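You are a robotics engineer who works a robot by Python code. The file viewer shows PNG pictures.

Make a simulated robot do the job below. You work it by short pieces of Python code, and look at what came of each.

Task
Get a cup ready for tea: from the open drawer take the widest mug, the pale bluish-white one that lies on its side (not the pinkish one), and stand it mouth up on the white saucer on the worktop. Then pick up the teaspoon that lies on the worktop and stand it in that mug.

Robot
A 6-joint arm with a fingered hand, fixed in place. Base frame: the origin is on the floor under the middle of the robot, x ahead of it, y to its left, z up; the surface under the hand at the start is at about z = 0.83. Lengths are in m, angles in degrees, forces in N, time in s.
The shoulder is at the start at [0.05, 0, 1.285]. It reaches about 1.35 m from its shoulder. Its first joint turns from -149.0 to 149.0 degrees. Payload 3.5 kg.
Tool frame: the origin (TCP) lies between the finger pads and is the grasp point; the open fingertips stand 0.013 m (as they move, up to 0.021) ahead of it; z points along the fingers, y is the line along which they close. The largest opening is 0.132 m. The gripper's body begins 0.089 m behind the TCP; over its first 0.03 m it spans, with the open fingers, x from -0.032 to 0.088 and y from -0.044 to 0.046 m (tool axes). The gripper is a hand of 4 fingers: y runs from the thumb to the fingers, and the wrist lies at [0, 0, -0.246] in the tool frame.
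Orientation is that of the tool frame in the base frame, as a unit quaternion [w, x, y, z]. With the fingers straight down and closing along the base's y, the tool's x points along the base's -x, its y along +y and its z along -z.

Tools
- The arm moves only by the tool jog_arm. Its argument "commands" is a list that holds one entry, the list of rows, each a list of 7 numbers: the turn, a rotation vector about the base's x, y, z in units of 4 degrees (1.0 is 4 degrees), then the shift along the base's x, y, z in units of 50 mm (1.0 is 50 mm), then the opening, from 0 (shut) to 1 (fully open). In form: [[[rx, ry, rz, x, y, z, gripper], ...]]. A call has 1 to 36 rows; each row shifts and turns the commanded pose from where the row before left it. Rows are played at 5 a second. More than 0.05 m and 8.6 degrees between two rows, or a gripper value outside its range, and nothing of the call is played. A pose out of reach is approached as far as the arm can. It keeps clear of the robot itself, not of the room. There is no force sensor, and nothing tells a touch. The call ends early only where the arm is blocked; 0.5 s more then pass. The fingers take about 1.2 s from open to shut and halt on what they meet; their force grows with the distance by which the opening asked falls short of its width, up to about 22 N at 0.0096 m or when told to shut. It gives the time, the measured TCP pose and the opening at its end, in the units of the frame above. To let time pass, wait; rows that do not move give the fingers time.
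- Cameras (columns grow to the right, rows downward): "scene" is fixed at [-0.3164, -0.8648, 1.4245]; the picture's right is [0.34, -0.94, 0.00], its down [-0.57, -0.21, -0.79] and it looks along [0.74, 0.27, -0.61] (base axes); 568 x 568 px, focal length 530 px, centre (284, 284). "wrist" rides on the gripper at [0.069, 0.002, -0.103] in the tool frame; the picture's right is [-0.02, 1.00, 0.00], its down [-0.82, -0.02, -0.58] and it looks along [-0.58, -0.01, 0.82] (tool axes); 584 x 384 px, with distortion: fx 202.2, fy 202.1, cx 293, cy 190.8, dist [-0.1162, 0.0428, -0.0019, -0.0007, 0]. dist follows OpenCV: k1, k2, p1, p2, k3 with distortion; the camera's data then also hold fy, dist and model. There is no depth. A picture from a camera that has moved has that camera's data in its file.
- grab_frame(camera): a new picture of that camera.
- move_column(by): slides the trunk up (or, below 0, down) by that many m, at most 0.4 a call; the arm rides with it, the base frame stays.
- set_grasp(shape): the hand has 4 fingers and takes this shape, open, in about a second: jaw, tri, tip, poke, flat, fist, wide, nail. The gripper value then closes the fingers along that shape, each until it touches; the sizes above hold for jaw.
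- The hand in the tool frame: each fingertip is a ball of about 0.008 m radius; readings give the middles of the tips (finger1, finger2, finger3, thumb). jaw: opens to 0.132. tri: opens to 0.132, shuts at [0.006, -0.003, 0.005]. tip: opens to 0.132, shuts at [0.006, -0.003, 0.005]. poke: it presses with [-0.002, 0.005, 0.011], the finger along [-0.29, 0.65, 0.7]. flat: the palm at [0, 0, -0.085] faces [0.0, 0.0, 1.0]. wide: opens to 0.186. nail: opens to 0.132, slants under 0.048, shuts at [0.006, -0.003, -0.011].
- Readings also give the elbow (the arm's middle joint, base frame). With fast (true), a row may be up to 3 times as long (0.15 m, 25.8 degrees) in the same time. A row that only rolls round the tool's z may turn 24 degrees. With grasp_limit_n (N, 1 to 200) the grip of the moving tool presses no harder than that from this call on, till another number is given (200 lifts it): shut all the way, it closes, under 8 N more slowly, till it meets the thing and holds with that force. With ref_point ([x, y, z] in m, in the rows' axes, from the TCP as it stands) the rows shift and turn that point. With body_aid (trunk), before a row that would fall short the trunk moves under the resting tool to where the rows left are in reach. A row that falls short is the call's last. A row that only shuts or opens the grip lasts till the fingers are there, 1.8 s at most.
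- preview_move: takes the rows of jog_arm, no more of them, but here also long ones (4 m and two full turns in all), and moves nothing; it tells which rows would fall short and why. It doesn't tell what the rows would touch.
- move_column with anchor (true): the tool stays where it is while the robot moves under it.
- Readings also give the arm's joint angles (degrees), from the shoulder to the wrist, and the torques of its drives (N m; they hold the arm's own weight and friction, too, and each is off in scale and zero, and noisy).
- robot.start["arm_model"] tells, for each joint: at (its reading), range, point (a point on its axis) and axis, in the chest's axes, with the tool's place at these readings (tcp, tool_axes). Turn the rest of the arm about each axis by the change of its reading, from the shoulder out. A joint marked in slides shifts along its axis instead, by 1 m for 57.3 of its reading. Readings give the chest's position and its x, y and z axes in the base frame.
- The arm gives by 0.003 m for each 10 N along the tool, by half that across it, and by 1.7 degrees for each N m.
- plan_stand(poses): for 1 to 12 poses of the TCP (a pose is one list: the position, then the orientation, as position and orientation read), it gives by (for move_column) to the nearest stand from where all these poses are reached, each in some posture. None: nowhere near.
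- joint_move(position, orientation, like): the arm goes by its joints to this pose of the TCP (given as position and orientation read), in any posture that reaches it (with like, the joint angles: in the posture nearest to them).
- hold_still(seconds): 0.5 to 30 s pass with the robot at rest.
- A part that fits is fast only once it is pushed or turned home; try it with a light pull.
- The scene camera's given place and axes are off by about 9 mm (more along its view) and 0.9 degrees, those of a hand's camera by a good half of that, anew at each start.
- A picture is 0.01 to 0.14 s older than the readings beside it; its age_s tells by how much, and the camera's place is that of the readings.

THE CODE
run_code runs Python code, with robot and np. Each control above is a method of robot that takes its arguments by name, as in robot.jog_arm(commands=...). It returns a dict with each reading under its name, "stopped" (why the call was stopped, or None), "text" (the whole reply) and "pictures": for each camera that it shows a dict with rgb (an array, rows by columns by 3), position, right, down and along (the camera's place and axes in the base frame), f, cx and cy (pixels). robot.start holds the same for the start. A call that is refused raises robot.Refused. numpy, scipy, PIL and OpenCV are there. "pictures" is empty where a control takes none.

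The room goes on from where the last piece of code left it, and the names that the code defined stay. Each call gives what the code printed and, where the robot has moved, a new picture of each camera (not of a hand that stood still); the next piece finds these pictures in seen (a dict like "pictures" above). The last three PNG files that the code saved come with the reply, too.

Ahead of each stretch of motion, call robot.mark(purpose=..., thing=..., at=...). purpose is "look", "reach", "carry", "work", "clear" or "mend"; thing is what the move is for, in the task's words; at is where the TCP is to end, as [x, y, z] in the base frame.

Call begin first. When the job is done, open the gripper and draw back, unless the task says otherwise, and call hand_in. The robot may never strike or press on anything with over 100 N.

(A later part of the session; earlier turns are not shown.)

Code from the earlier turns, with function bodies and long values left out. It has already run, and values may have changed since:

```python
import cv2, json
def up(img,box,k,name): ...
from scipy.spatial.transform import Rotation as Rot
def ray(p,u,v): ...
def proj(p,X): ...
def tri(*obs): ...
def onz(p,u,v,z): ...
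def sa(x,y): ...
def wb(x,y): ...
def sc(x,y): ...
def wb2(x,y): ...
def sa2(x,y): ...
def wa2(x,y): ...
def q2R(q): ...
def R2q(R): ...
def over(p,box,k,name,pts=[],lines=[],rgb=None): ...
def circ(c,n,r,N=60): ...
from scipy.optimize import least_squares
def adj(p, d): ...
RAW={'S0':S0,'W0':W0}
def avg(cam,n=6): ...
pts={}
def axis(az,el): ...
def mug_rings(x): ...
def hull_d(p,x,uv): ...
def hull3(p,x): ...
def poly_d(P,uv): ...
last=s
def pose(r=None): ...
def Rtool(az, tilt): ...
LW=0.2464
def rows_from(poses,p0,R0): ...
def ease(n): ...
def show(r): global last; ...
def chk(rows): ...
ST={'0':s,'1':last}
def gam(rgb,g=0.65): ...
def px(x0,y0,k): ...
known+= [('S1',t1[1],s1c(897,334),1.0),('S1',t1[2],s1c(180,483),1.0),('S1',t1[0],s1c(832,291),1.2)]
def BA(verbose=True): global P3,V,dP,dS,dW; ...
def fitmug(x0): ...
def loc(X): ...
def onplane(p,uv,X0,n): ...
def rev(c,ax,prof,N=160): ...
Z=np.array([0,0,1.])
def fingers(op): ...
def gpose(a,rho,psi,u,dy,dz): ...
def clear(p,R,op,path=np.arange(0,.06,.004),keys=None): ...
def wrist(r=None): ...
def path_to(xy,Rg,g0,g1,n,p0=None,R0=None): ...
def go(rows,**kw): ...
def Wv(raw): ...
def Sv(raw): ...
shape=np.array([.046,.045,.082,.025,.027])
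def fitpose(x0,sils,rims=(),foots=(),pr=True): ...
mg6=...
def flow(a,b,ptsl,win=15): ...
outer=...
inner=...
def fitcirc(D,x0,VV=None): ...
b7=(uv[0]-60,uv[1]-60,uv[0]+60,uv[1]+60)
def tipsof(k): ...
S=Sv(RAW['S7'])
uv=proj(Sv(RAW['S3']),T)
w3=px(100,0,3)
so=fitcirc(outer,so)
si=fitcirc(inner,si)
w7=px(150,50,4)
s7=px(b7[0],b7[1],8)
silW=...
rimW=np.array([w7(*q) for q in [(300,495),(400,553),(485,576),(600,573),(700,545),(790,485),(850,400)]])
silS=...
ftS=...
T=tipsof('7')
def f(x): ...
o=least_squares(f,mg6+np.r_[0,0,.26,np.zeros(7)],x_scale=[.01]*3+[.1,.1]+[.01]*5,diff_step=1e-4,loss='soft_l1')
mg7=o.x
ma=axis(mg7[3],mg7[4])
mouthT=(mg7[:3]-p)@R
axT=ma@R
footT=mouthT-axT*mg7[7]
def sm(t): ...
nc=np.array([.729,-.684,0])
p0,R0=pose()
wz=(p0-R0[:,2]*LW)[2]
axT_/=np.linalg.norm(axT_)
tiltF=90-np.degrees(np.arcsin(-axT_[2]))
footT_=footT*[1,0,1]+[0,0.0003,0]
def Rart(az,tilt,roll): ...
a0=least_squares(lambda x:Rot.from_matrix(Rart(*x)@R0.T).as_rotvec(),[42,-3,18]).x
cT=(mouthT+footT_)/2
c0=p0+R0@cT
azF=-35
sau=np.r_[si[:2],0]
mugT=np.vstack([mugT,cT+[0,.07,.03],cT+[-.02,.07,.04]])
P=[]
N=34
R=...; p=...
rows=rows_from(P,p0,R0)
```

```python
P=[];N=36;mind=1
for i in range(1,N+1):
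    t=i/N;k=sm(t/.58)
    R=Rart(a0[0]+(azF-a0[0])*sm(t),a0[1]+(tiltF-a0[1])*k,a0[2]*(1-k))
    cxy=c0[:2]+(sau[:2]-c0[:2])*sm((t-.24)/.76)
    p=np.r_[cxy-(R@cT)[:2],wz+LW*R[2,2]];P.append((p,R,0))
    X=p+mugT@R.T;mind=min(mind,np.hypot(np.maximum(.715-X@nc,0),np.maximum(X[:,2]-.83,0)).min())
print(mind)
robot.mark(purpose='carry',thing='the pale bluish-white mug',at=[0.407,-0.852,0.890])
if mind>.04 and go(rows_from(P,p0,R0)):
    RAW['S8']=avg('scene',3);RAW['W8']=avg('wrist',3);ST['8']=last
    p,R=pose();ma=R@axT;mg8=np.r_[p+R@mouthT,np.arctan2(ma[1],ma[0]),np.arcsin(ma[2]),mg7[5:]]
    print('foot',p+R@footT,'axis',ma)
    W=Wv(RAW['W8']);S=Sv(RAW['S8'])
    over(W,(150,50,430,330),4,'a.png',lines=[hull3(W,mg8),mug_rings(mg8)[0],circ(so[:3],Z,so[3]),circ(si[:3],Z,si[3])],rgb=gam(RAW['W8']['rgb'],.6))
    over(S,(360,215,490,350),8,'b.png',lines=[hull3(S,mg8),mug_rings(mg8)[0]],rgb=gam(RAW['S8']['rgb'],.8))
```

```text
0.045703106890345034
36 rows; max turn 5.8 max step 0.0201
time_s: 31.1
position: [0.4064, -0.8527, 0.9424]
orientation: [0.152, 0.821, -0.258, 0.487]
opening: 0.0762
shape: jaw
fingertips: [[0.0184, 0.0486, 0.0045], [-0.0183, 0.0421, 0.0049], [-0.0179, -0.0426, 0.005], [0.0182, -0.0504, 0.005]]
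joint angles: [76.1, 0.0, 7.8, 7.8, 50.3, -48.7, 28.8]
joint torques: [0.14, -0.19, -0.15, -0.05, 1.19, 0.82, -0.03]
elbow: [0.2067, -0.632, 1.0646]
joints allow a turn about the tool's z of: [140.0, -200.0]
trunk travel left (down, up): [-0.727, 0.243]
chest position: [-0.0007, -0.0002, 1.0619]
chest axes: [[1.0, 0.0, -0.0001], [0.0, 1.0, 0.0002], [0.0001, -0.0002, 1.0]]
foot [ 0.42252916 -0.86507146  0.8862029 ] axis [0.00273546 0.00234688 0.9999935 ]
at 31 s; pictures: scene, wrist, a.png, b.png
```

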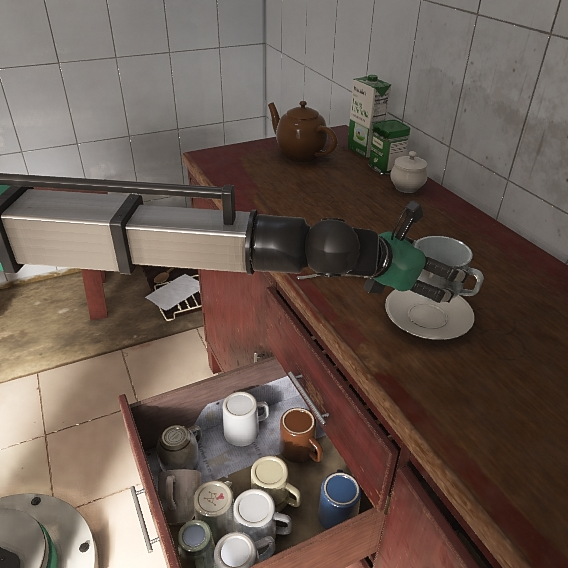

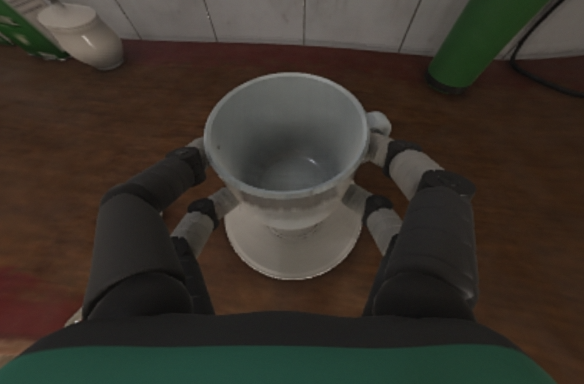

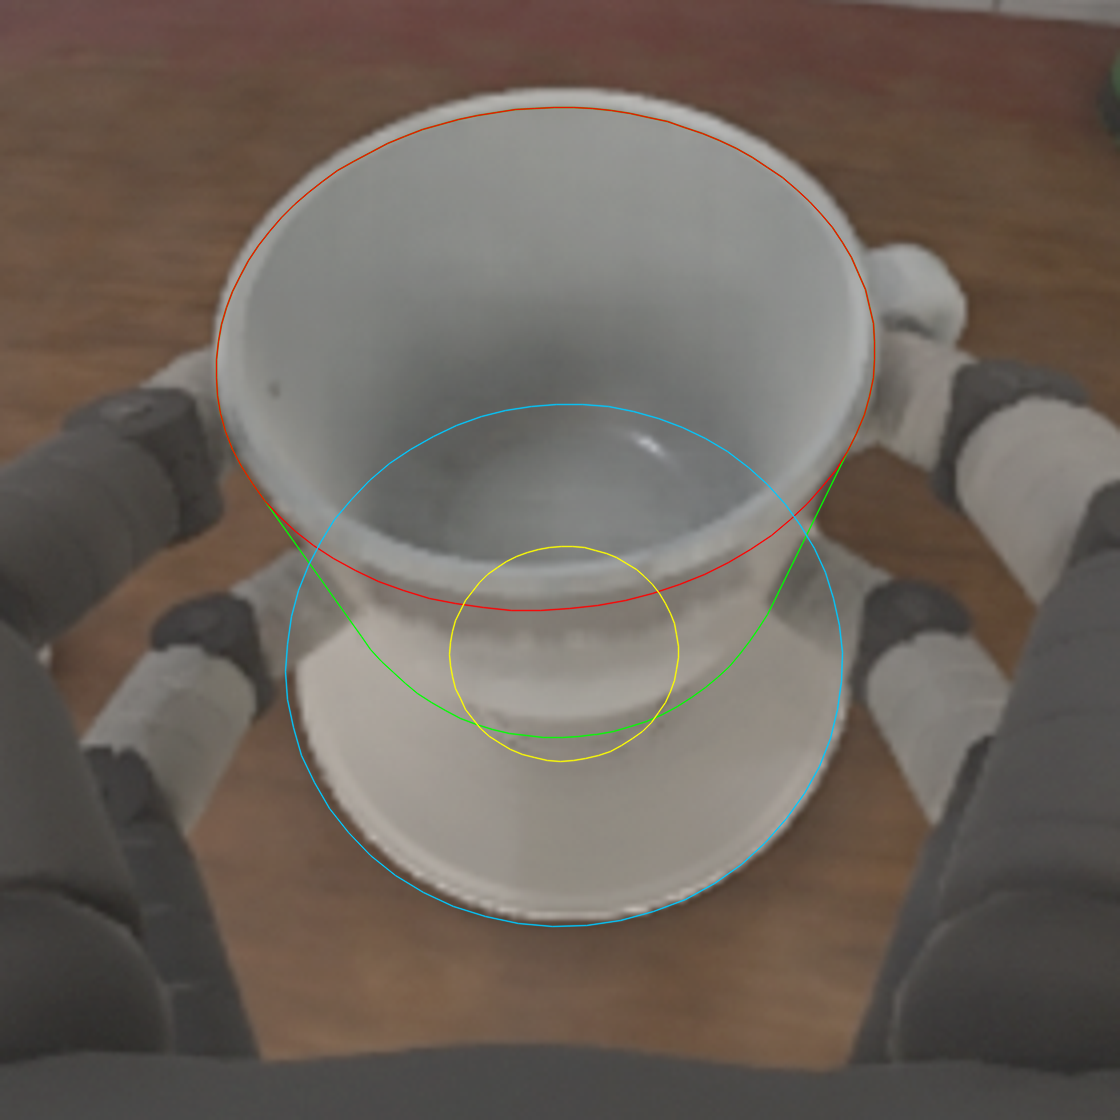

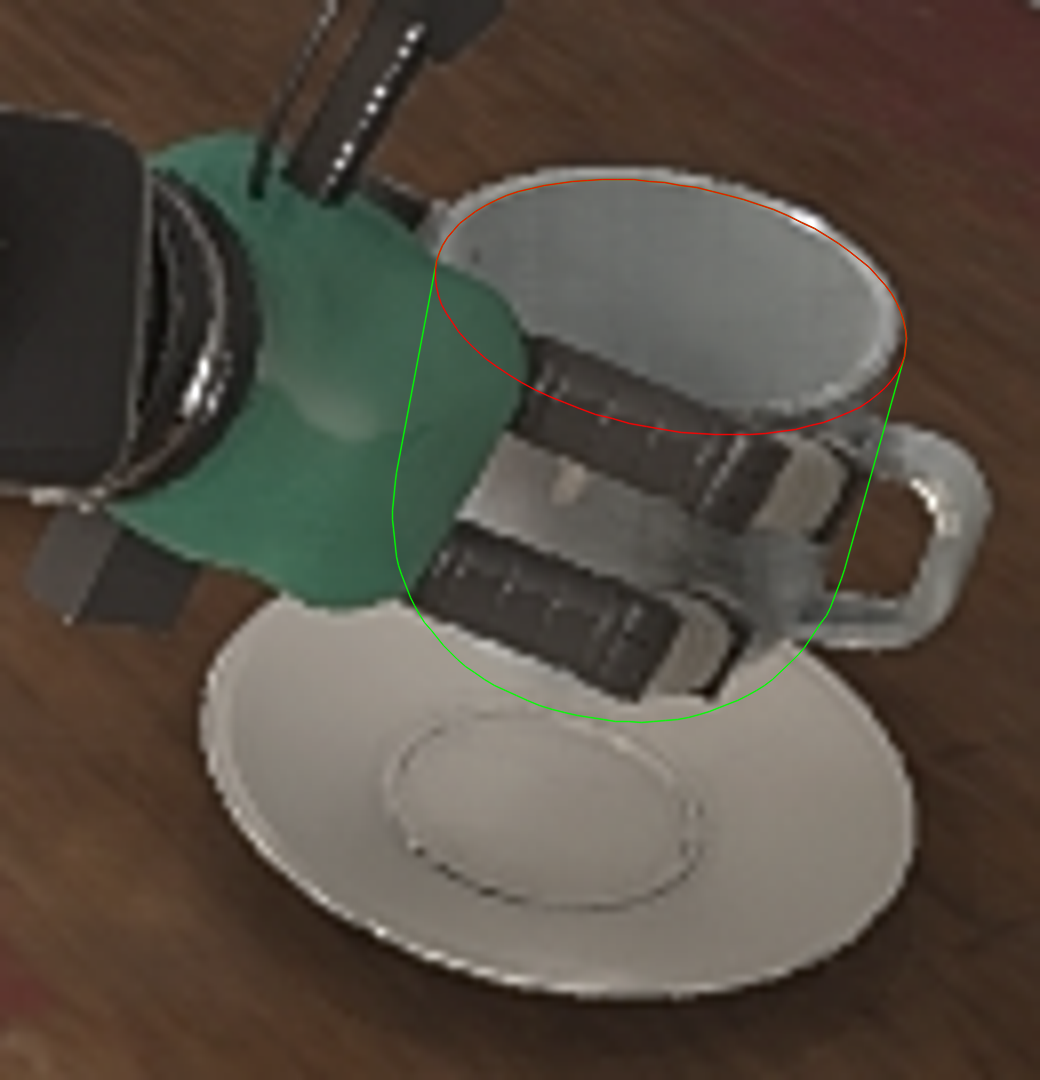

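```python
for k in ST:
    p,R=pose(ST[k]);w=RAW['W'+k];print(k,((w['position']-p)@R).round(4),(w['along']@R).round(4),(w['right']@R).round(4))
print(seen['wrist']['position'],RAW['W8']['position'])
p,R=pose(ST['0']);w=RAW['W0'];camT=(w['position']-p)@R;camR=R.T@np.c_[w['right'],w['down'],w['along']]
def tcp_from(w):
    R=np.c_[w['right'],w['down'],w['along']]@np.linalg.inv(camR);u_,_,vt=np.linalg.svd(R);R=u_@vt
    return w['position']-R@camT,R
print(tcp_from(RAW['W8']),pose())
```

```text
0 [ 0.0687 -0.0008 -0.1038] [-0.5777 -0.0156  0.8161] [-0.0244  0.9997  0.0018]
1 [ 0.0687  0.0042 -0.102 ] [-0.5776 -0.0154  0.8162] [-0.0237  0.9997  0.002 ]
2 [ 0.067   0.0006 -0.1023] [-0.5755 -0.0133  0.8177] [-0.0259  0.9996 -0.002 ]
3 [ 0.0684  0.0016 -0.1033] [-0.5788 -0.0127  0.8154] [-0.0242  0.9997 -0.0017]
4 [ 0.0678  0.0027 -0.102 ] [-0.5777 -0.0152  0.8162] [-2.730e-02  9.995e-01 -8.000e-04]
7 [ 0.0684  0.0021 -0.1029] [-0.5772 -0.0142  0.8165] [-0.027   0.9997 -0.0016]
8 [ 0.0703  0.0024 -0.1025] [-0.5771 -0.0124  0.8165] [-0.0259  0.9996 -0.0031]
[ 0.3588 -0.8227  1.0533] [ 0.3588 -0.8227  1.0533]
(array([ 0.40596861, -0.85676513,  0.94325537]), array([[ 3.91689619e-01, -5.75327304e-01,  7.18037419e-01],
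       [-2.76169186e-01, -8.17923053e-01, -5.04710273e-01],
       [ 8.77672959e-01, -6.10035105e-04, -4.79259643e-01]])) (array([ 0.4064, -0.8527,  0.9424]), array([[ 0.39306689, -0.5711825 ,  0.72058932],
       [-0.27534625, -0.82082132, -0.50043662],
       [ 0.87731572, -0.0017065 , -0.47991064]]))
at 31 s; pictures: none, as the robot has not moved
```

```python
def orth(M): u_,_,vt=np.linalg.svd(M);return u_@vt
camT=np.mean([(RAW['W'+k]['position']-pose(ST[k])[0])@pose(ST[k])[1] for k in ST],0)
camR=orth(np.mean([pose(ST[k])[1].T@np.c_[RAW['W'+k]['right'],RAW['W'+k]['down'],RAW['W'+k]['along']] for k in ST],0));print(camT)
def fuse(st,w):
    p,R=pose(st);p2,R2=tcp_from(w);p=.6*p+.4*p2;R=orth(R+R2)
    st=dict(st);st['position']=p;st['orientation']=R2q(R);w=dict(w);w['position']=p+R@camT;w['right'],w['down'],w['along']=(R@camR).T
    return st,w
oldST={k:dict(v) for k,v in ST.items()}
for k in list(ST): ST[k],RAW['W'+k]=fuse(ST[k],RAW['W'+k])
kn=[]
for v,X,uv,sg in known:
    p,R=pose(oldST[v[1:]]);p2,R2=pose(ST[v[1:]]);kn.append((v,p2+R2@((X-p)@R),uv,sg))
known=kn
BA()
w8=px(150,50,4);s8=px(360,215,8)
outer['W8']=[w8(*q) for q in [(297,680),(312,750),(360,825),(440,887),(520,915),(600,918),(690,896),(770,845),(825,775),(847,710)]]
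so=fitcirc(outer,so);si=fitcirc(inner,si)
silW8=np.array([w8(*q) for q in [(213,350),(232,270),(290,192),(370,132),(460,98),(560,87),(660,100),(750,137),(820,195),(868,265),(850,445),(815,520),(700,675),(630,710),(560,720),(480,708),(300,530),(240,450)]])
rimW8=np.array([w8(*q) for q in [(300,497),(400,555),(485,575),(600,574),(700,545),(790,482),(850,395)]])
rimS8=np.array([s8(*q) for q in [(440,215),(500,182),(600,166),(700,175),(800,208),(870,255),(903,315),(895,370)]])
T=tipsof('8')
def f(x):
    ma=axis(x[3],x[4]);d=T-x[:3];rad=np.linalg.norm(d-np.outer(d@ma,ma),axis=1)
    return np.r_[hull_d(V['W8'],x,silW8)/.7,hull_d(V['S8'],x,rimS8)/.6,poly_d(proj(V['W8'],circ(x[:3],ma,x[5]-.002,120)),rimW8)/.7,(rad-(x[5]+x[6])/2-.005)/.002,(x[5:]-mg7[5:])/[.001,.001,.001,.001,.002]]
def tox(y): 
    a=np.r_[y[3],y[4],1];a/=np.linalg.norm(a);return np.r_[y[:3],np.arctan2(a[1],a[0]),np.arcsin(a[2]),y[5:]]
o=least_squares(lambda y:f(tox(y+np.r_[0,0,0,-1,-1,np.zeros(5)])),np.r_[mg8[:3],1,1,mg7[5:]],x_scale=[.01]*3+[.1,.1]+[.01]*5,diff_step=1e-4,loss='soft_l1')
mg8=tox(o.x+np.r_[0,0,0,-1,-1,np.zeros(5)]);print(o.fun.round(1));ma=axis(mg8[3],mg8[4]);print(mg8.round(4),ma,'foot',mg8[:3]-ma*mg8[7],'tcp',pose(ST['8'])[0])
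over(V['W8'],(150,50,430,330),4,'a.png',lines=[hull3(V['W8'],mg8),mug_rings(mg8)[0],circ(so[:3],Z,so[3]),circ(si[:3],Z,si[3])],rgb=gam(RAW['W8']['rgb'],.6))
over(V['S8'],(360,215,490,350),8,'b.png',lines=[hull3(V['S8'],mg8),mug_rings(mg8)[0],circ(so[:3],Z,so[3]),circ(si[:3],Z,si[3])],rgb=gam(RAW['S8']['rgb'],.8))
```

```text
[ 0.06848874  0.00181183 -0.10268109]
dS [ 0.18  0.41 -0.51] [-0.0025 -0.0052 -0.0087] dW [ 0.3   0.08 -0.1 ] [ 0.002   0.0056 -0.0003]
0 [-0.07 -0.03 -0.03] [-0.0001  0.0002 -0.0001]
1 [ 0.11 -0.06 -0.01] [ 0.0004 -0.0003 -0.0002]
2 [-0.05  0.   -0.  ] [ 0.0003 -0.0001  0.0008]
3 [ 0.06 -0.05  0.08] [-0.0006  0.0002 -0.0006]
4 [-0.  0.  0.] [-0. -0.  0.]
7 [-0.  0. -0.] [-0.  0. -0.]
8 [-0. -0. -0.] [-0. -0. -0.]
W0 [-1.  -0.3] W0 [0.9 0.2] W0 [-1.9 -0.4] W0 [-0.3 -0.4] S0 [ 0.4 -0.2] S0 [0.4 0.3] S0 [ 0.  -0.8] S1 [-0.7 -0.1] S1 [-0.4 -0. ] S1 [-0.9  0.2] W3 [-0.3  0.6] W3 [ 1.6 -0. ] W3 [-0.5  0.1] W3 [ 0.7 -0.2] W2 [-1.6  0.6] W2 [ 1.3 -0.4] W2 [ 0.5 -0.1] W2 [ 0.4 -0.2] S3 [ 0.3 -0. ] S3 [ 0.5 -0.3] S3 [0.2 0.4] S3 [0.8 0.5] 
white far [ 0.3515 -0.5269  0.5389] [('S0', [0.1, 0.1]), ('W0', [0.2, 0.0])]
yellow [ 0.2274 -0.6429  0.5304] [('S0', [0.0, 0.4]), ('W0', [0.1, 1.1]), ('W1', [0.1, -0.3]), ('W2', [-0.3, 0.4])]
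grey [ 0.239  -0.4323  0.5272] [('S0', [0.1, 0.2]), ('W0', [-0.3, 0.6]), ('W2', [-0.2, -0.3]), ('W3', [-0.1, 0.3])]
blue [ 0.2389 -0.7825  0.5344] [('S0', [-0.1, 0.0]), ('W1', [0.2, 0.0])]
handle1 [ 0.3548 -0.6377  0.6734] [('S0', [0.4, 0.1]), ('W0', [0.5, -0.0])]
handle2 [ 0.2656 -0.7329  0.6703] [('S0', [-0.1, -0.2]), ('W0', [-0.5, 0.1]), ('W1', [-0.5, -0.2])]
saucer c [ 0.4214 -0.8638  0.8348] [('S0', [-0.2, 0.2]), ('W0', [-0.2, 0.2])]
spoon tip [ 0.5168 -0.7376  0.8383] [('S0', [-0.0, 0.0]), ('W0', [-0.0, 0.0])]
spoon neck [ 0.497  -0.6966  0.8411] [('S0', [0.1, -0.0]), ('W0', [0.1, -0.0])]
spoon end [ 0.4558 -0.6126  0.8272] [('S0', [-0.3, -0.1]), ('W0', [-0.3, -0.0])]
brown [ 0.3607 -0.6558  0.5292] [('S0', [-0.3, 0.1]), ('W1', [0.4, 0.1])]
heart [ 0.1475 -0.5795  0.5345] [('S0', [0.5, -1.0]), ('W1', [-0.2, 0.1]), ('W2', [0.0, 0.2]), ('W0', [0.2, -2.3]), ('W3', [0.3, -0.4])]
heartc [ 0.1391 -0.567   0.5324] [('S0', [-0.3, 0.1]), ('W1', [-0.0, -0.1]), ('W2', [0.3, 0.1])]
wmid [ 0.1465 -0.6449  0.5349] [('S0', [-0.0, -0.0]), ('W1', [-0.3, 0.1]), ('W2', [0.2, -0.0])]
wnear [ 0.058  -0.649   0.5469] [('S0', [-0.1, 0.1]), ('W1', [-0.0, -0.4]), ('W2', [0.2, 0.2])]
green [ 0.0595 -0.571   0.542 ] [('S0', [0.2, -0.1]), ('W1', [0.2, 0.4]), ('W2', [-0.3, -0.2])]
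h1 [ 0.1475 -0.5562  0.5341] [('S0', [-0.5, 0.0]), ('W2', [0.3, 0.0])]
h2 [ 0.1327 -0.5531  0.5335] [('S0', [0.0, -0.0]), ('W2', [-0.0, -0.0])]
h3 [ 0.1278 -0.5765  0.5336] [('S0', [-0.1, 0.0]), ('W2', [0.1, 0.0])]
[ 0.4227 -0.8642  0.8494  0.075 ] rms 0.0008
[ 0.4225 -0.8637  0.8351  0.0326] rms 0.0005
[ 0.5 -0.  -1.  -0.1  0.3  0.1 -0.1 -0.5 -1.2  0.4  1.   2.2 -0.   0.1
 -0.3 -0.1 -0.9  0.3  2.   0.8  0.2  0.2  0.2  0.4  0.2  0.2  0.   0.2
  0.1  0.3  0.3  1.   0.8 -0.1 -0.2 -0.8 -0.2  0.2 -0.2 -0.2 -0.1  0.2]
[ 0.4238 -0.8641  0.9687  2.5186  1.5549  0.0456  0.0452  0.0819  0.027
  0.03  ] [-0.0128893   0.00925987  0.99987405] foot [ 0.42484321 -0.86482047  0.88688764] tcp [ 0.40656604 -0.85319614  0.94302262]
at 31 s; pictures: a.png, b.png
```

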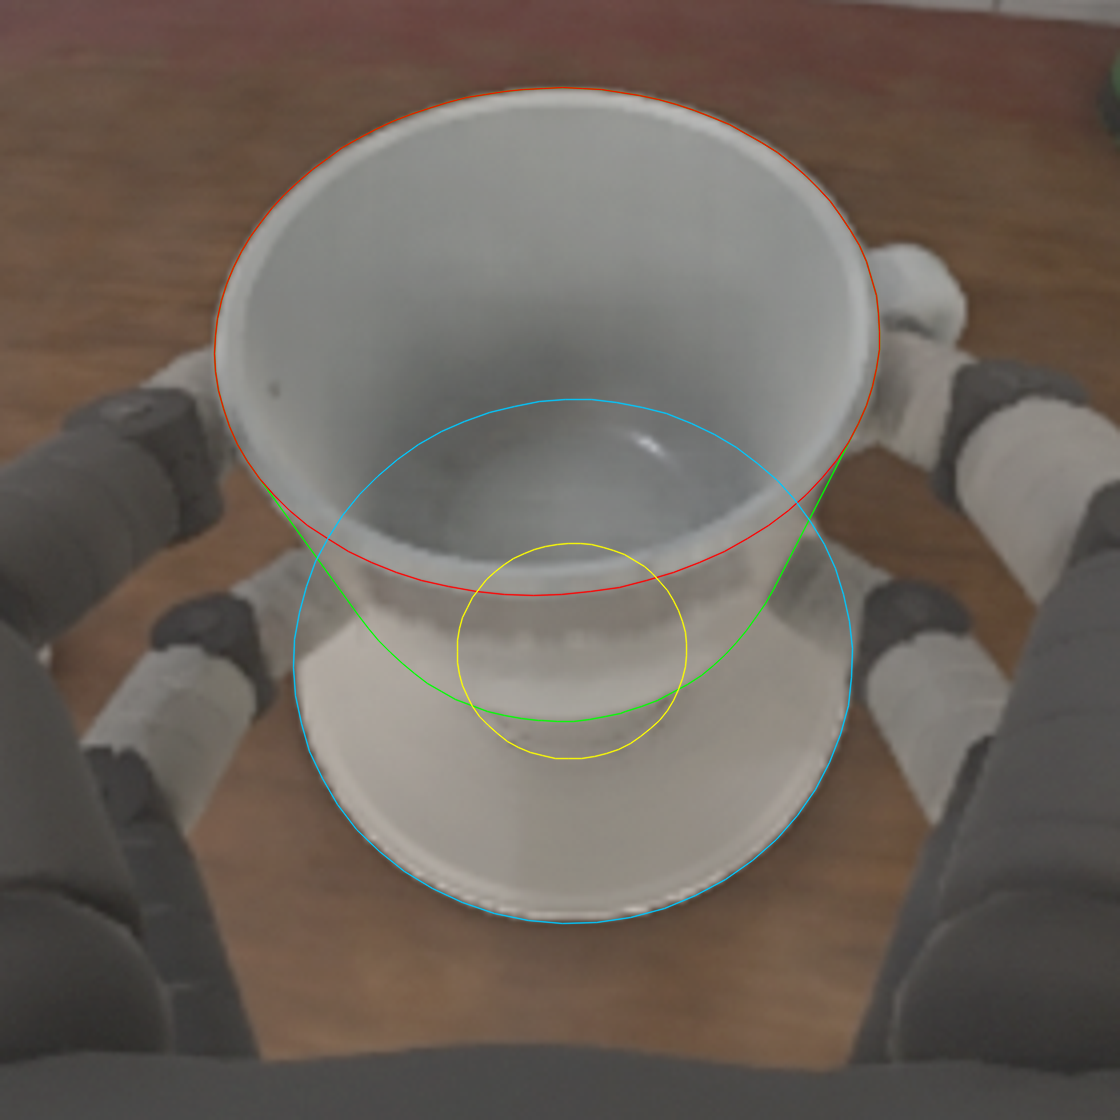

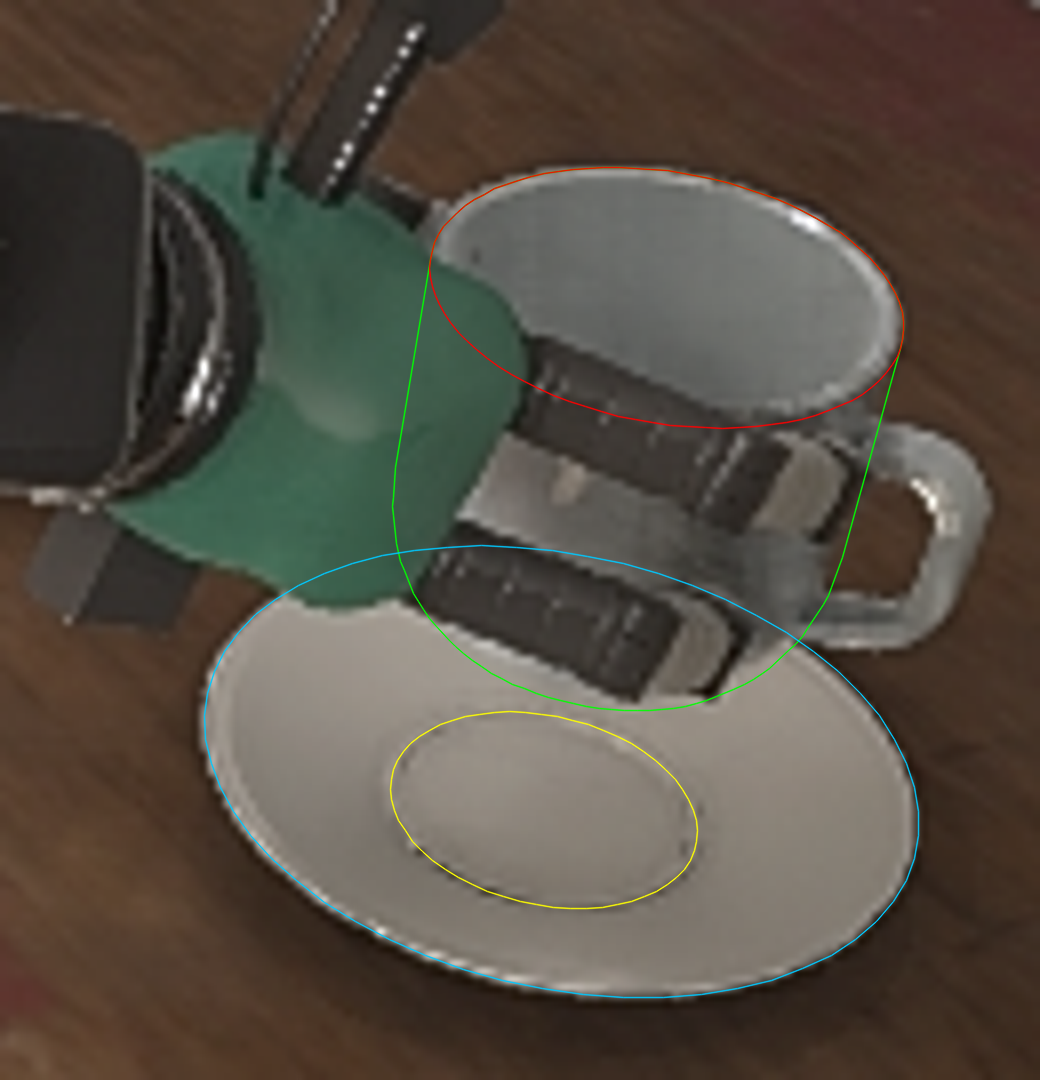

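```python
robot.jog_arm(commands=[[[0,0,0,-0.0018/.05,0.0012/.05,0,0]]])
show(robot.move_column(by=-0.052))
def snap(k,n=3):
    RAW['S'+k]=avg('scene',n);ST[k],RAW['W'+k]=fuse(last,avg('wrist',n));V['S'+k]=Sv(RAW['S'+k]);V['W'+k]=Wv(RAW['W'+k])
    print('fused',ST[k]['position'].round(4))
p,R=pose(ST['8']);ma=axis(mg8[3],mg8[4]);mouthT=(mg8[:3]-p)@R;axT=ma@R;footT=mouthT-axT*mg8[7]
def mug_now(k):
    p,R=pose(ST[k]);ma=R@axT;print('foot',(p+R@footT).round(4),'axis',ma.round(3));return np.r_[p+R@mouthT,np.arctan2(ma[1],ma[0]),np.arcsin(ma[2]),mg8[5:]]
snap('9');mg=mug_now('9')
over(V['W9'],(150,50,430,330),4,'a.png',lines=[hull3(V['W9'],mg),mug_rings(mg)[0],circ(so[:3],Z,so[3]),circ(si[:3],Z,si[3])],rgb=gam(RAW['W9']['rgb'],.6))
over(V['S9'],(360,215,490,350),8,'b.png',lines=[mug_rings(mg)[0],mug_rings(mg)[-1]],rgb=gam(RAW['S9']['rgb'],.8))
```

```text
time_s: 33.0
position: [0.4045, -0.8518, 0.8922]
orientation: [0.151, 0.821, -0.259, 0.485]
opening: 0.0762
shape: jaw
fingertips: [[0.0184, 0.0486, 0.0045], [-0.0183, 0.0421, 0.0049], [-0.0179, -0.0426, 0.005], [0.0182, -0.0504, 0.005]]
joint angles: [76.3, 0.0, 7.7, 7.7, 50.1, -48.9, 29.0]
joint torques: [-0.79, -0.17, -0.2, -0.05, 0.33, 0.19, -0.05]
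elbow: [0.2069, -0.635, 1.0124]
trunk travel left (down, up): [-0.675, 0.295]
chest position: [-0.0004, 0.0004, 1.0115]
chest axes: [[1.0, 0.0, 0.0001], [0.0, 1.0, -0.0001], [-0.0001, 0.0001, 1.0]]
fused [ 0.4045 -0.8519  0.8924]
foot [ 0.4227 -0.8633  0.8362] axis [-0.012  0.005  1.   ]
at 33 s; pictures: scene, wrist, a.png, b.png
```

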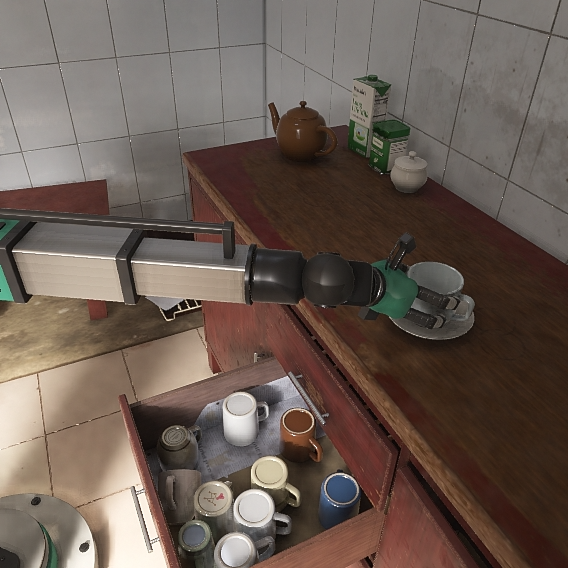

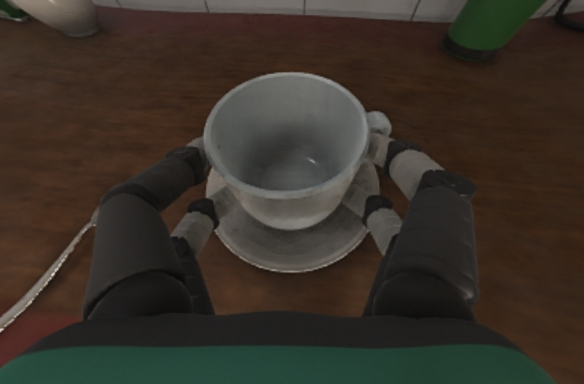

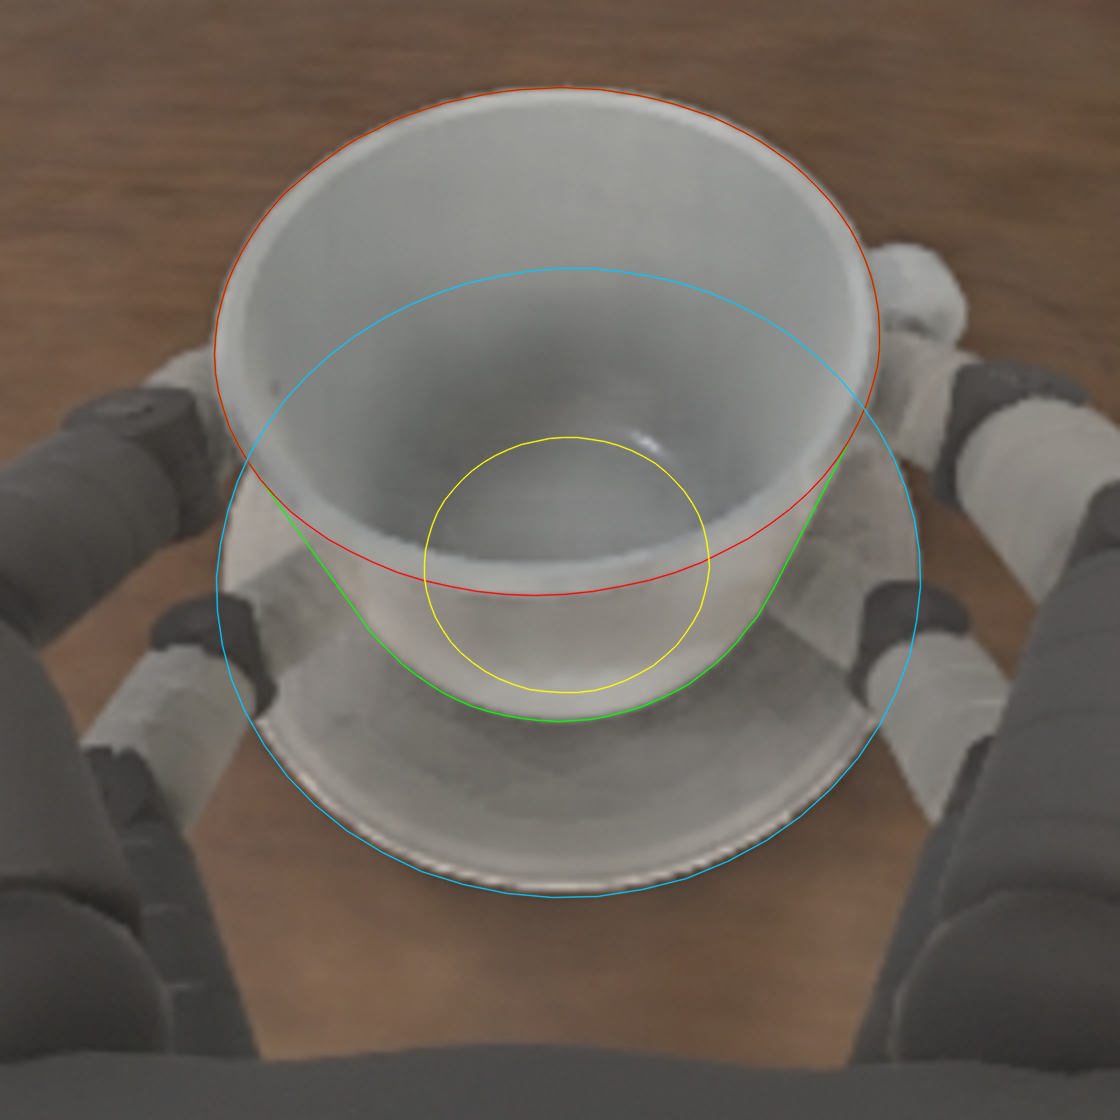

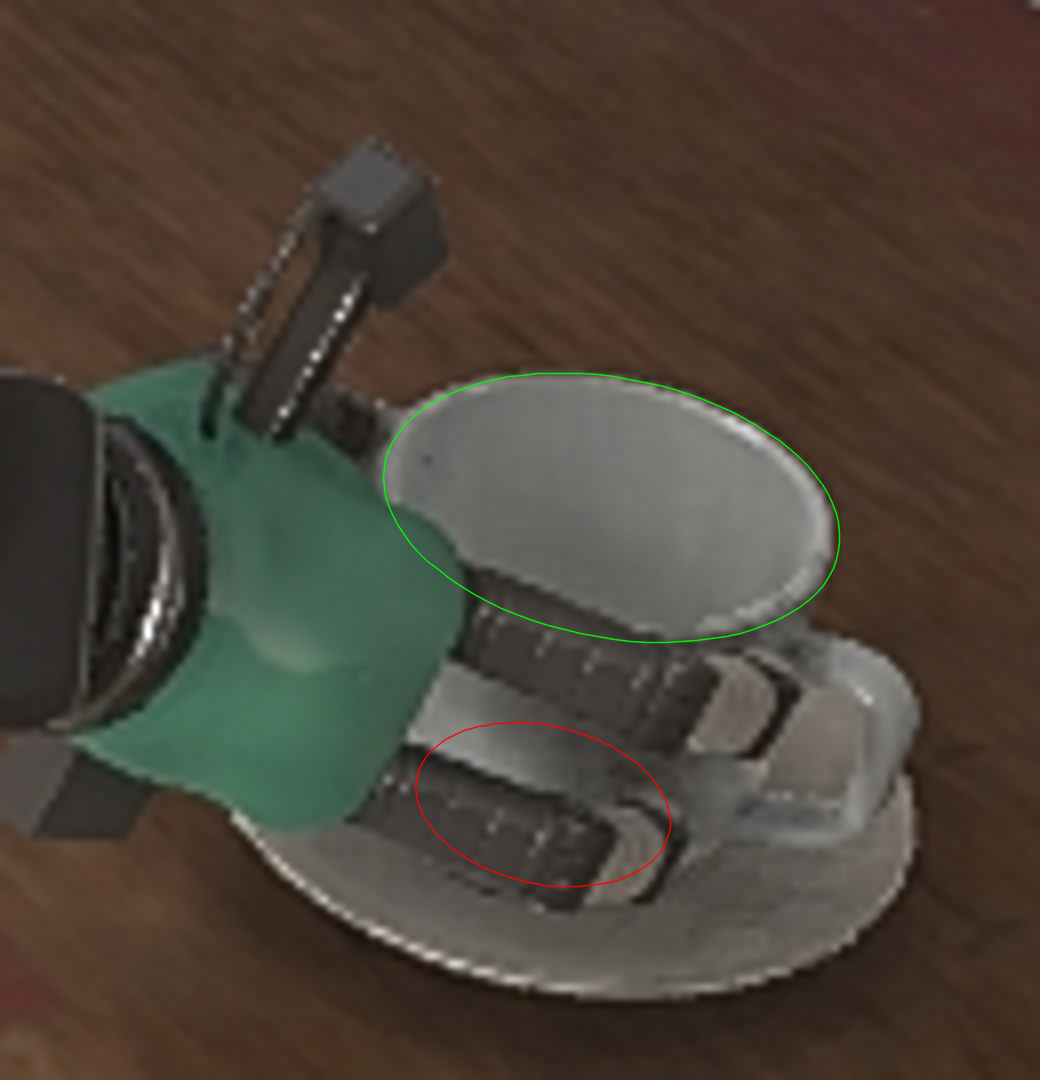

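```python
robot.mark(purpose='clear',thing='the pale bluish-white mug',at=[0.4045,-0.852,1.04])
show(robot.jog_arm(commands=[[[0,0,0,0,0,0,1]]]))
snap('10',2)
print(flow(RAW['W9']['rgb'],RAW['W10']['rgb'],[w8(560,87),w8(273,388),w8(900,245),w8(560,580)]))
up(gam(RAW['W10']['rgb'],.6),(150,50,430,330),4,'a.png')
```

```text
time_s: 34.5
position: [0.4056, -0.8516, 0.8912]
orientation: [0.154, 0.82, -0.259, 0.486]
opening: 0.1313
shape: jaw
fingertips: [[0.0177, 0.0737, 0.0053], [-0.0176, 0.0741, 0.0065], [-0.0176, -0.0741, 0.005], [0.0183, -0.0735, 0.0046]]
joint angles: [76.3, 0.0, 7.7, 7.7, 50.3, -48.8, 28.7]
joint torques: [0.08, -0.18, -0.24, -0.02, 0.66, 0.43, 0.03]
elbow: [0.2065, -0.6312, 1.0101]
joints allow a turn about the tool's z of: [140.0, -200.0]
trunk travel left (down, up): [-0.675, 0.295]
chest position: [0.0004, -0.0002, 1.0102]
chest axes: [[1.0, 0.0, 0.0], [0.0, 1.0, 0.0], [0.0, 0.0, 1.0]]
fused [ 0.4049 -0.8515  0.8913]
[[-1.35 -1.29]
 [ 4.35  1.46]
 [ 0.41 -0.41]
 [ 0.73 -1.86]]
at 35 s; pictures: scene, wrist, a.png
```

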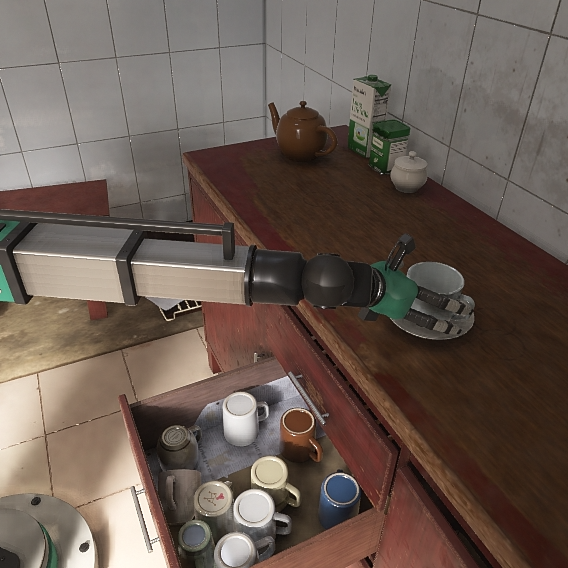

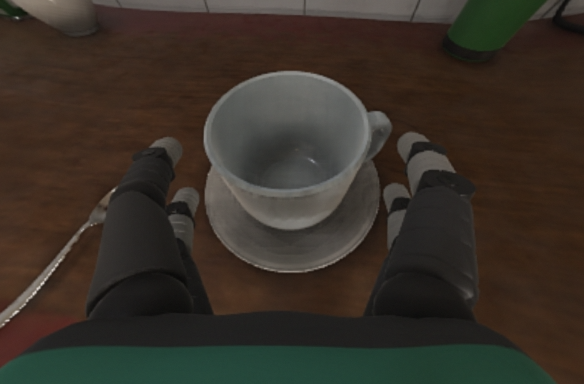

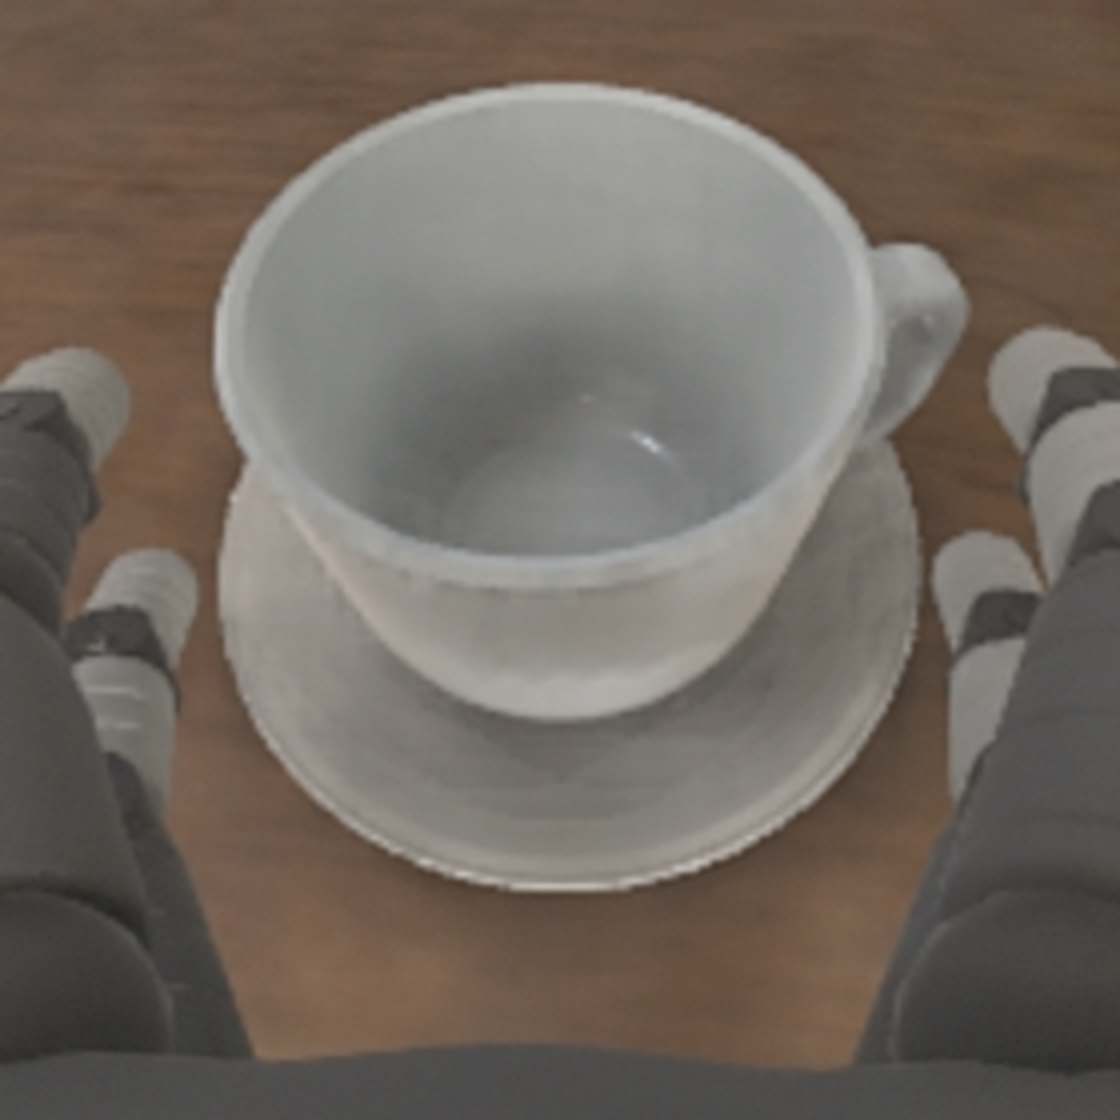

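```python
show(robot.move_column(by=0.145))
snap('11',4)
up(gam(RAW['W10']['rgb'],.6),(0,170,140,340),6,'a.png')
up(gam(RAW['W11']['rgb'],.6),(40,180,340,340),4,'b.png')
up(gam(RAW['W0']['rgb'],.7),(280,170,360,220),14,'c.png')
```

```text
time_s: 36.7
position: [0.4049, -0.8512, 1.0361]
orientation: [0.153, 0.821, -0.259, 0.486]
opening: 0.1311
shape: jaw
fingertips: [[0.0177, 0.0737, 0.0053], [-0.0176, 0.0741, 0.0065], [-0.0176, -0.0741, 0.005], [0.0183, -0.0735, 0.0046]]
joint angles: [76.3, 0.0, 7.7, 7.7, 50.2, -48.8, 28.7]
joint torques: [-0.04, -0.19, -0.33, -0.16, 0.76, 0.54, -0.02]
elbow: [0.2049, -0.6307, 1.1566]
trunk travel left (down, up): [-0.82, 0.15]
chest position: [-0.0014, 0.0006, 1.1539]
chest axes: [[1.0, 0.0, 0.0], [0.0, 1.0, 0.0], [0.0, 0.0, 1.0]]
fused [ 0.4049 -0.8518  1.0363]
at 37 s; pictures: scene, wrist, a.png, b.png, c.png
```

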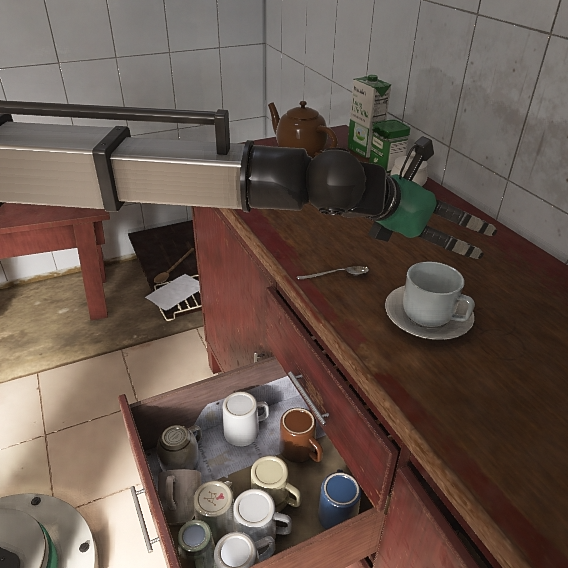

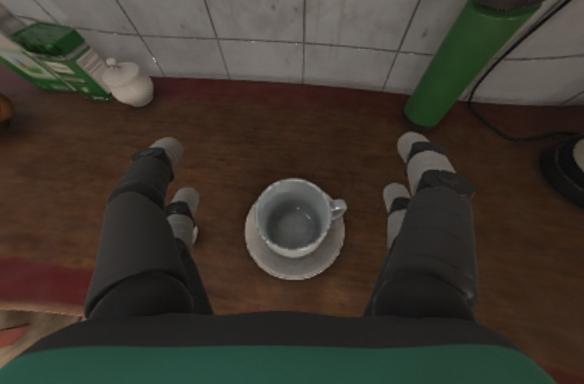

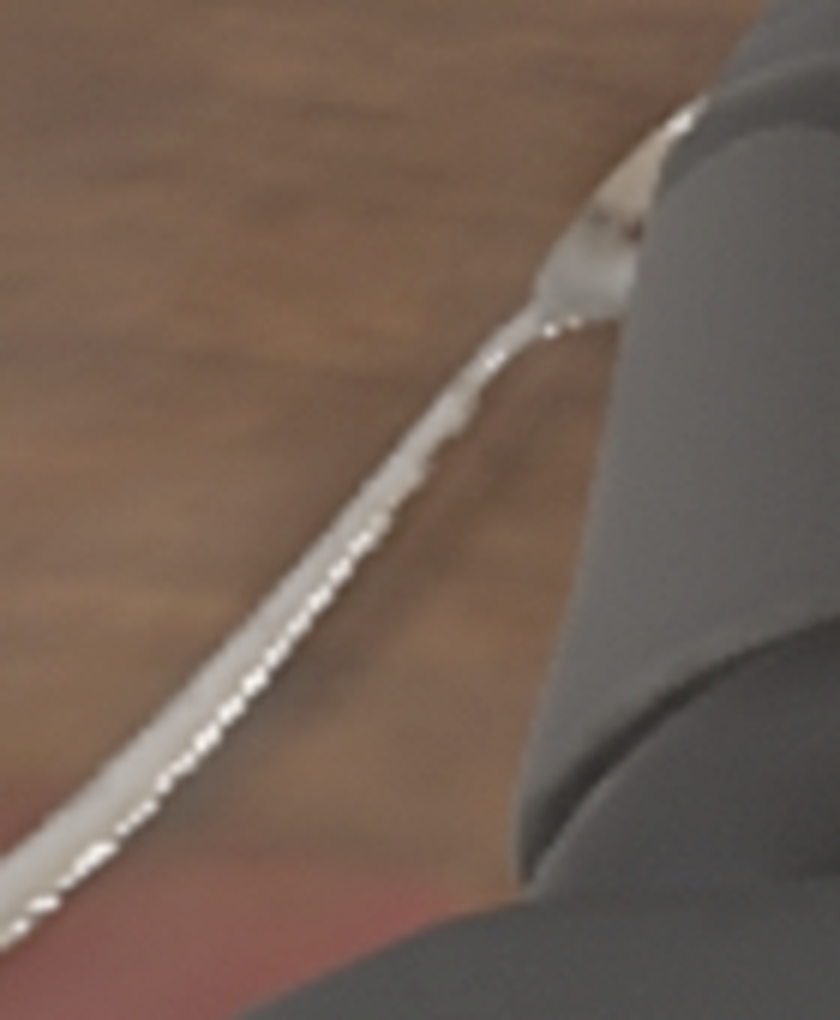

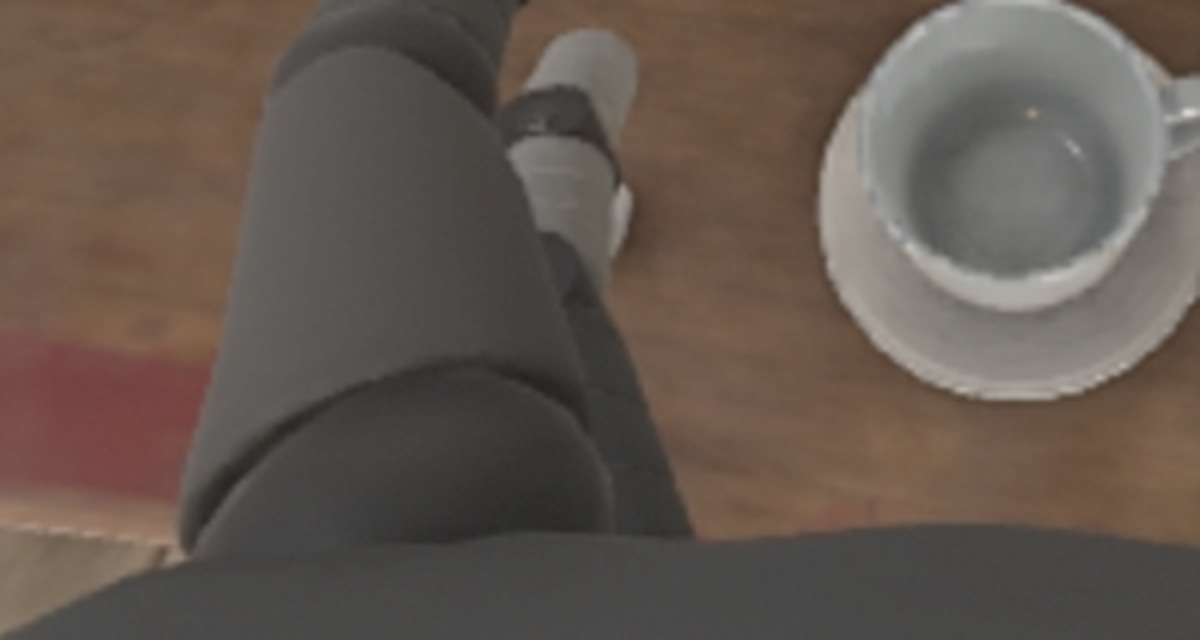

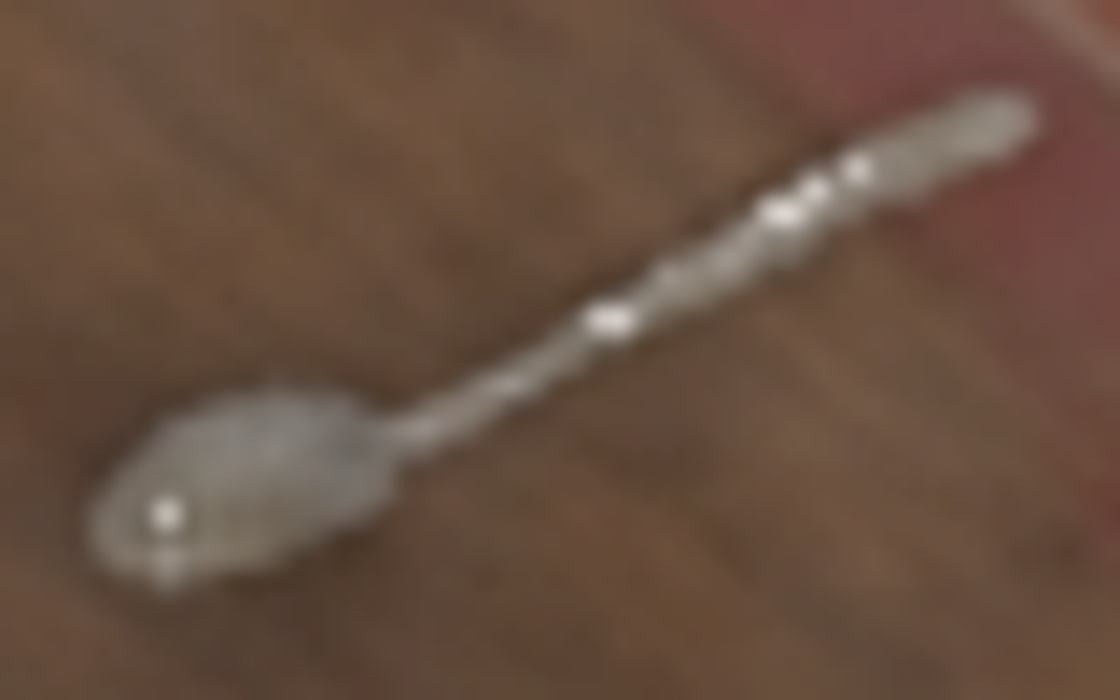

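```python
sp0=px(285,250,12);sp1=px(280,170,14);sp2=px(0,170,6)
spobs={'S0':[sp0(*q) for q in [(150,332),(220,330),(300,315),(380,298),(460,281),(540,262),(620,241),(700,232)]],
'W0':[sp1(*q) for q in [(1020,118),(940,148),(860,186),(780,228),(690,280),(600,330),(510,386),(420,432)]],
'W10':[sp2(*q) for q in [(10,900),(100,822),(200,718),(300,600),(380,497),(450,408),(495,355),(535,320)]]}
def spline(x,n=80):
    s_=np.linspace(-.004,.1,n);d=axis(x[2],0)
    from scipy.interpolate import CubicSpline
    z=CubicSpline([0,.025,.05,.075,.095],x[3:8])(s_)
    return np.r_[x[:2],0]+np.outer(s_,d)+np.outer(z,Z)
endobs={'S0':sp0(138,330),'W0':sp1(1040,112)}
def fitspoon(x0):
    def f(x):
        L=spline(x);r=[poly_d(proj(V[k],L),np.array(uv))/.5 for k,uv in spobs.items()]
        r+=[(proj(V[k],np.r_[x[:2],x[3]])[0]-uv)/.7 for k,uv in endobs.items()]
        r.append(np.diff(x[3:8],2)/.005)
        return np.concatenate(r)
    o=least_squares(f,x0,x_scale=[.01,.01,.1]+[.01]*5,diff_step=1e-5,loss='soft_l1');print(o.fun.round(1));print(o.x.round(4),np.degrees(o.x[2]));return o.x
spn=fitspoon([.456,-.6125,np.radians(-64),.829,.831,.836,.84,.841])
# worktop height by picture matching
def ortho(p,z,x0,x1,y0,y1,res=.001):
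    xs,ys=np.meshgrid(np.arange(x0,x1,res),np.arange(y0,y1,res));uv=proj(p,np.c_[xs.ravel(),ys.ravel(),np.full(xs.size,z)]).astype(np.float32)
    return cv2.remap(np.asarray(p['rgb'],np.float32),uv[:,0].reshape(xs.shape),uv[:,1].reshape(xs.shape),cv2.INTER_CUBIC)
def hp_(a): a=np.log(a+8);return cv2.GaussianBlur(a,(0,0),1.5)-cv2.GaussianBlur(a,(0,0),10)
def zscan(k1,k2,box):
    out=[]
    for z in np.arange(.815,.845,.001):
        a=hp_(ortho(V[k1],z,*box)).ravel();b=hp_(ortho(V[k2],z,*box)).ravel();out.append((np.corrcoef(a,b)[0,1],z))
    return np.round(max(out),3)
print(zscan('S0','W0',(.36,.44,-.77,-.70)),zscan('S0','W0',(.52,.6,-.68,-.56)),zscan('S0','W10',(.52,.62,-.95,-.80)),zscan('W11','W10',(.54,.66,-1.0,-.86)),zscan('W0','W10',(.53,.62,-.85,-.77)))
```

```text
[ 0.1  0.1  1.   1.1  0.6  0.2  0.6  0.   0.1  0.   0.1  0.   0.   0.5
  0.1  0.3  0.1  0.6  0.1  0.1  0.4  0.1  0.6  0.5 -0.   0.1 -0.1 -0.1
  1.   0.2 -0.8]
[ 0.4534 -0.6119 -1.1131  0.8294  0.8295  0.8347  0.841   0.8431] -63.77642788551909
[0.963 0.828] [0.879 0.826] [0.135 0.845] [0.094 0.83 ] [0.219 0.843]
at 37 s; pictures: none, as the robot has not moved
```

```python
robot.mark(purpose='reach',thing='the teaspoon',at=[0.471,-0.648,0.835])
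show(robot.set_grasp(shape='nail'))
print(robot.preview_move(commands=[[[0,0,0,0,0,0,0.15]]])['text'])
```

```text
time_s: 37.6
position: [0.4048, -0.8512, 1.0363]
orientation: [0.154, 0.82, -0.259, 0.486]
opening: 0.1311
shape: nail
fingertips: [[0.0177, 0.0737, 0.0053], [-0.0176, 0.0741, 0.0065], [-0.0176, -0.0741, 0.005], [0.0183, -0.0735, 0.0046]]
joint angles: [76.3, 0.0, 7.7, 7.7, 50.3, -48.8, 28.7]
joint torques: [-0.06, -0.19, 0.0, 0.13, 0.66, 0.44, 0.02]
elbow: [0.2049, -0.6307, 1.1566]
trunk travel left (down, up): [-0.82, 0.15]
chest position: [-0.0014, 0.0006, 1.1538]
chest axes: [[1.0, 0.0, 0.0], [0.0, 1.0, 0.0], [0.0, 0.0, 1.0]]
every row is in reach
fingertips at the last pose, as now bent (base frame): [[0.373, -0.919, 1.05], [0.36, -0.91, 1.018], [0.444, -0.788, 1.019], [0.458, -0.798, 1.051]]
at 38 s; pictures: scene, wrist
```

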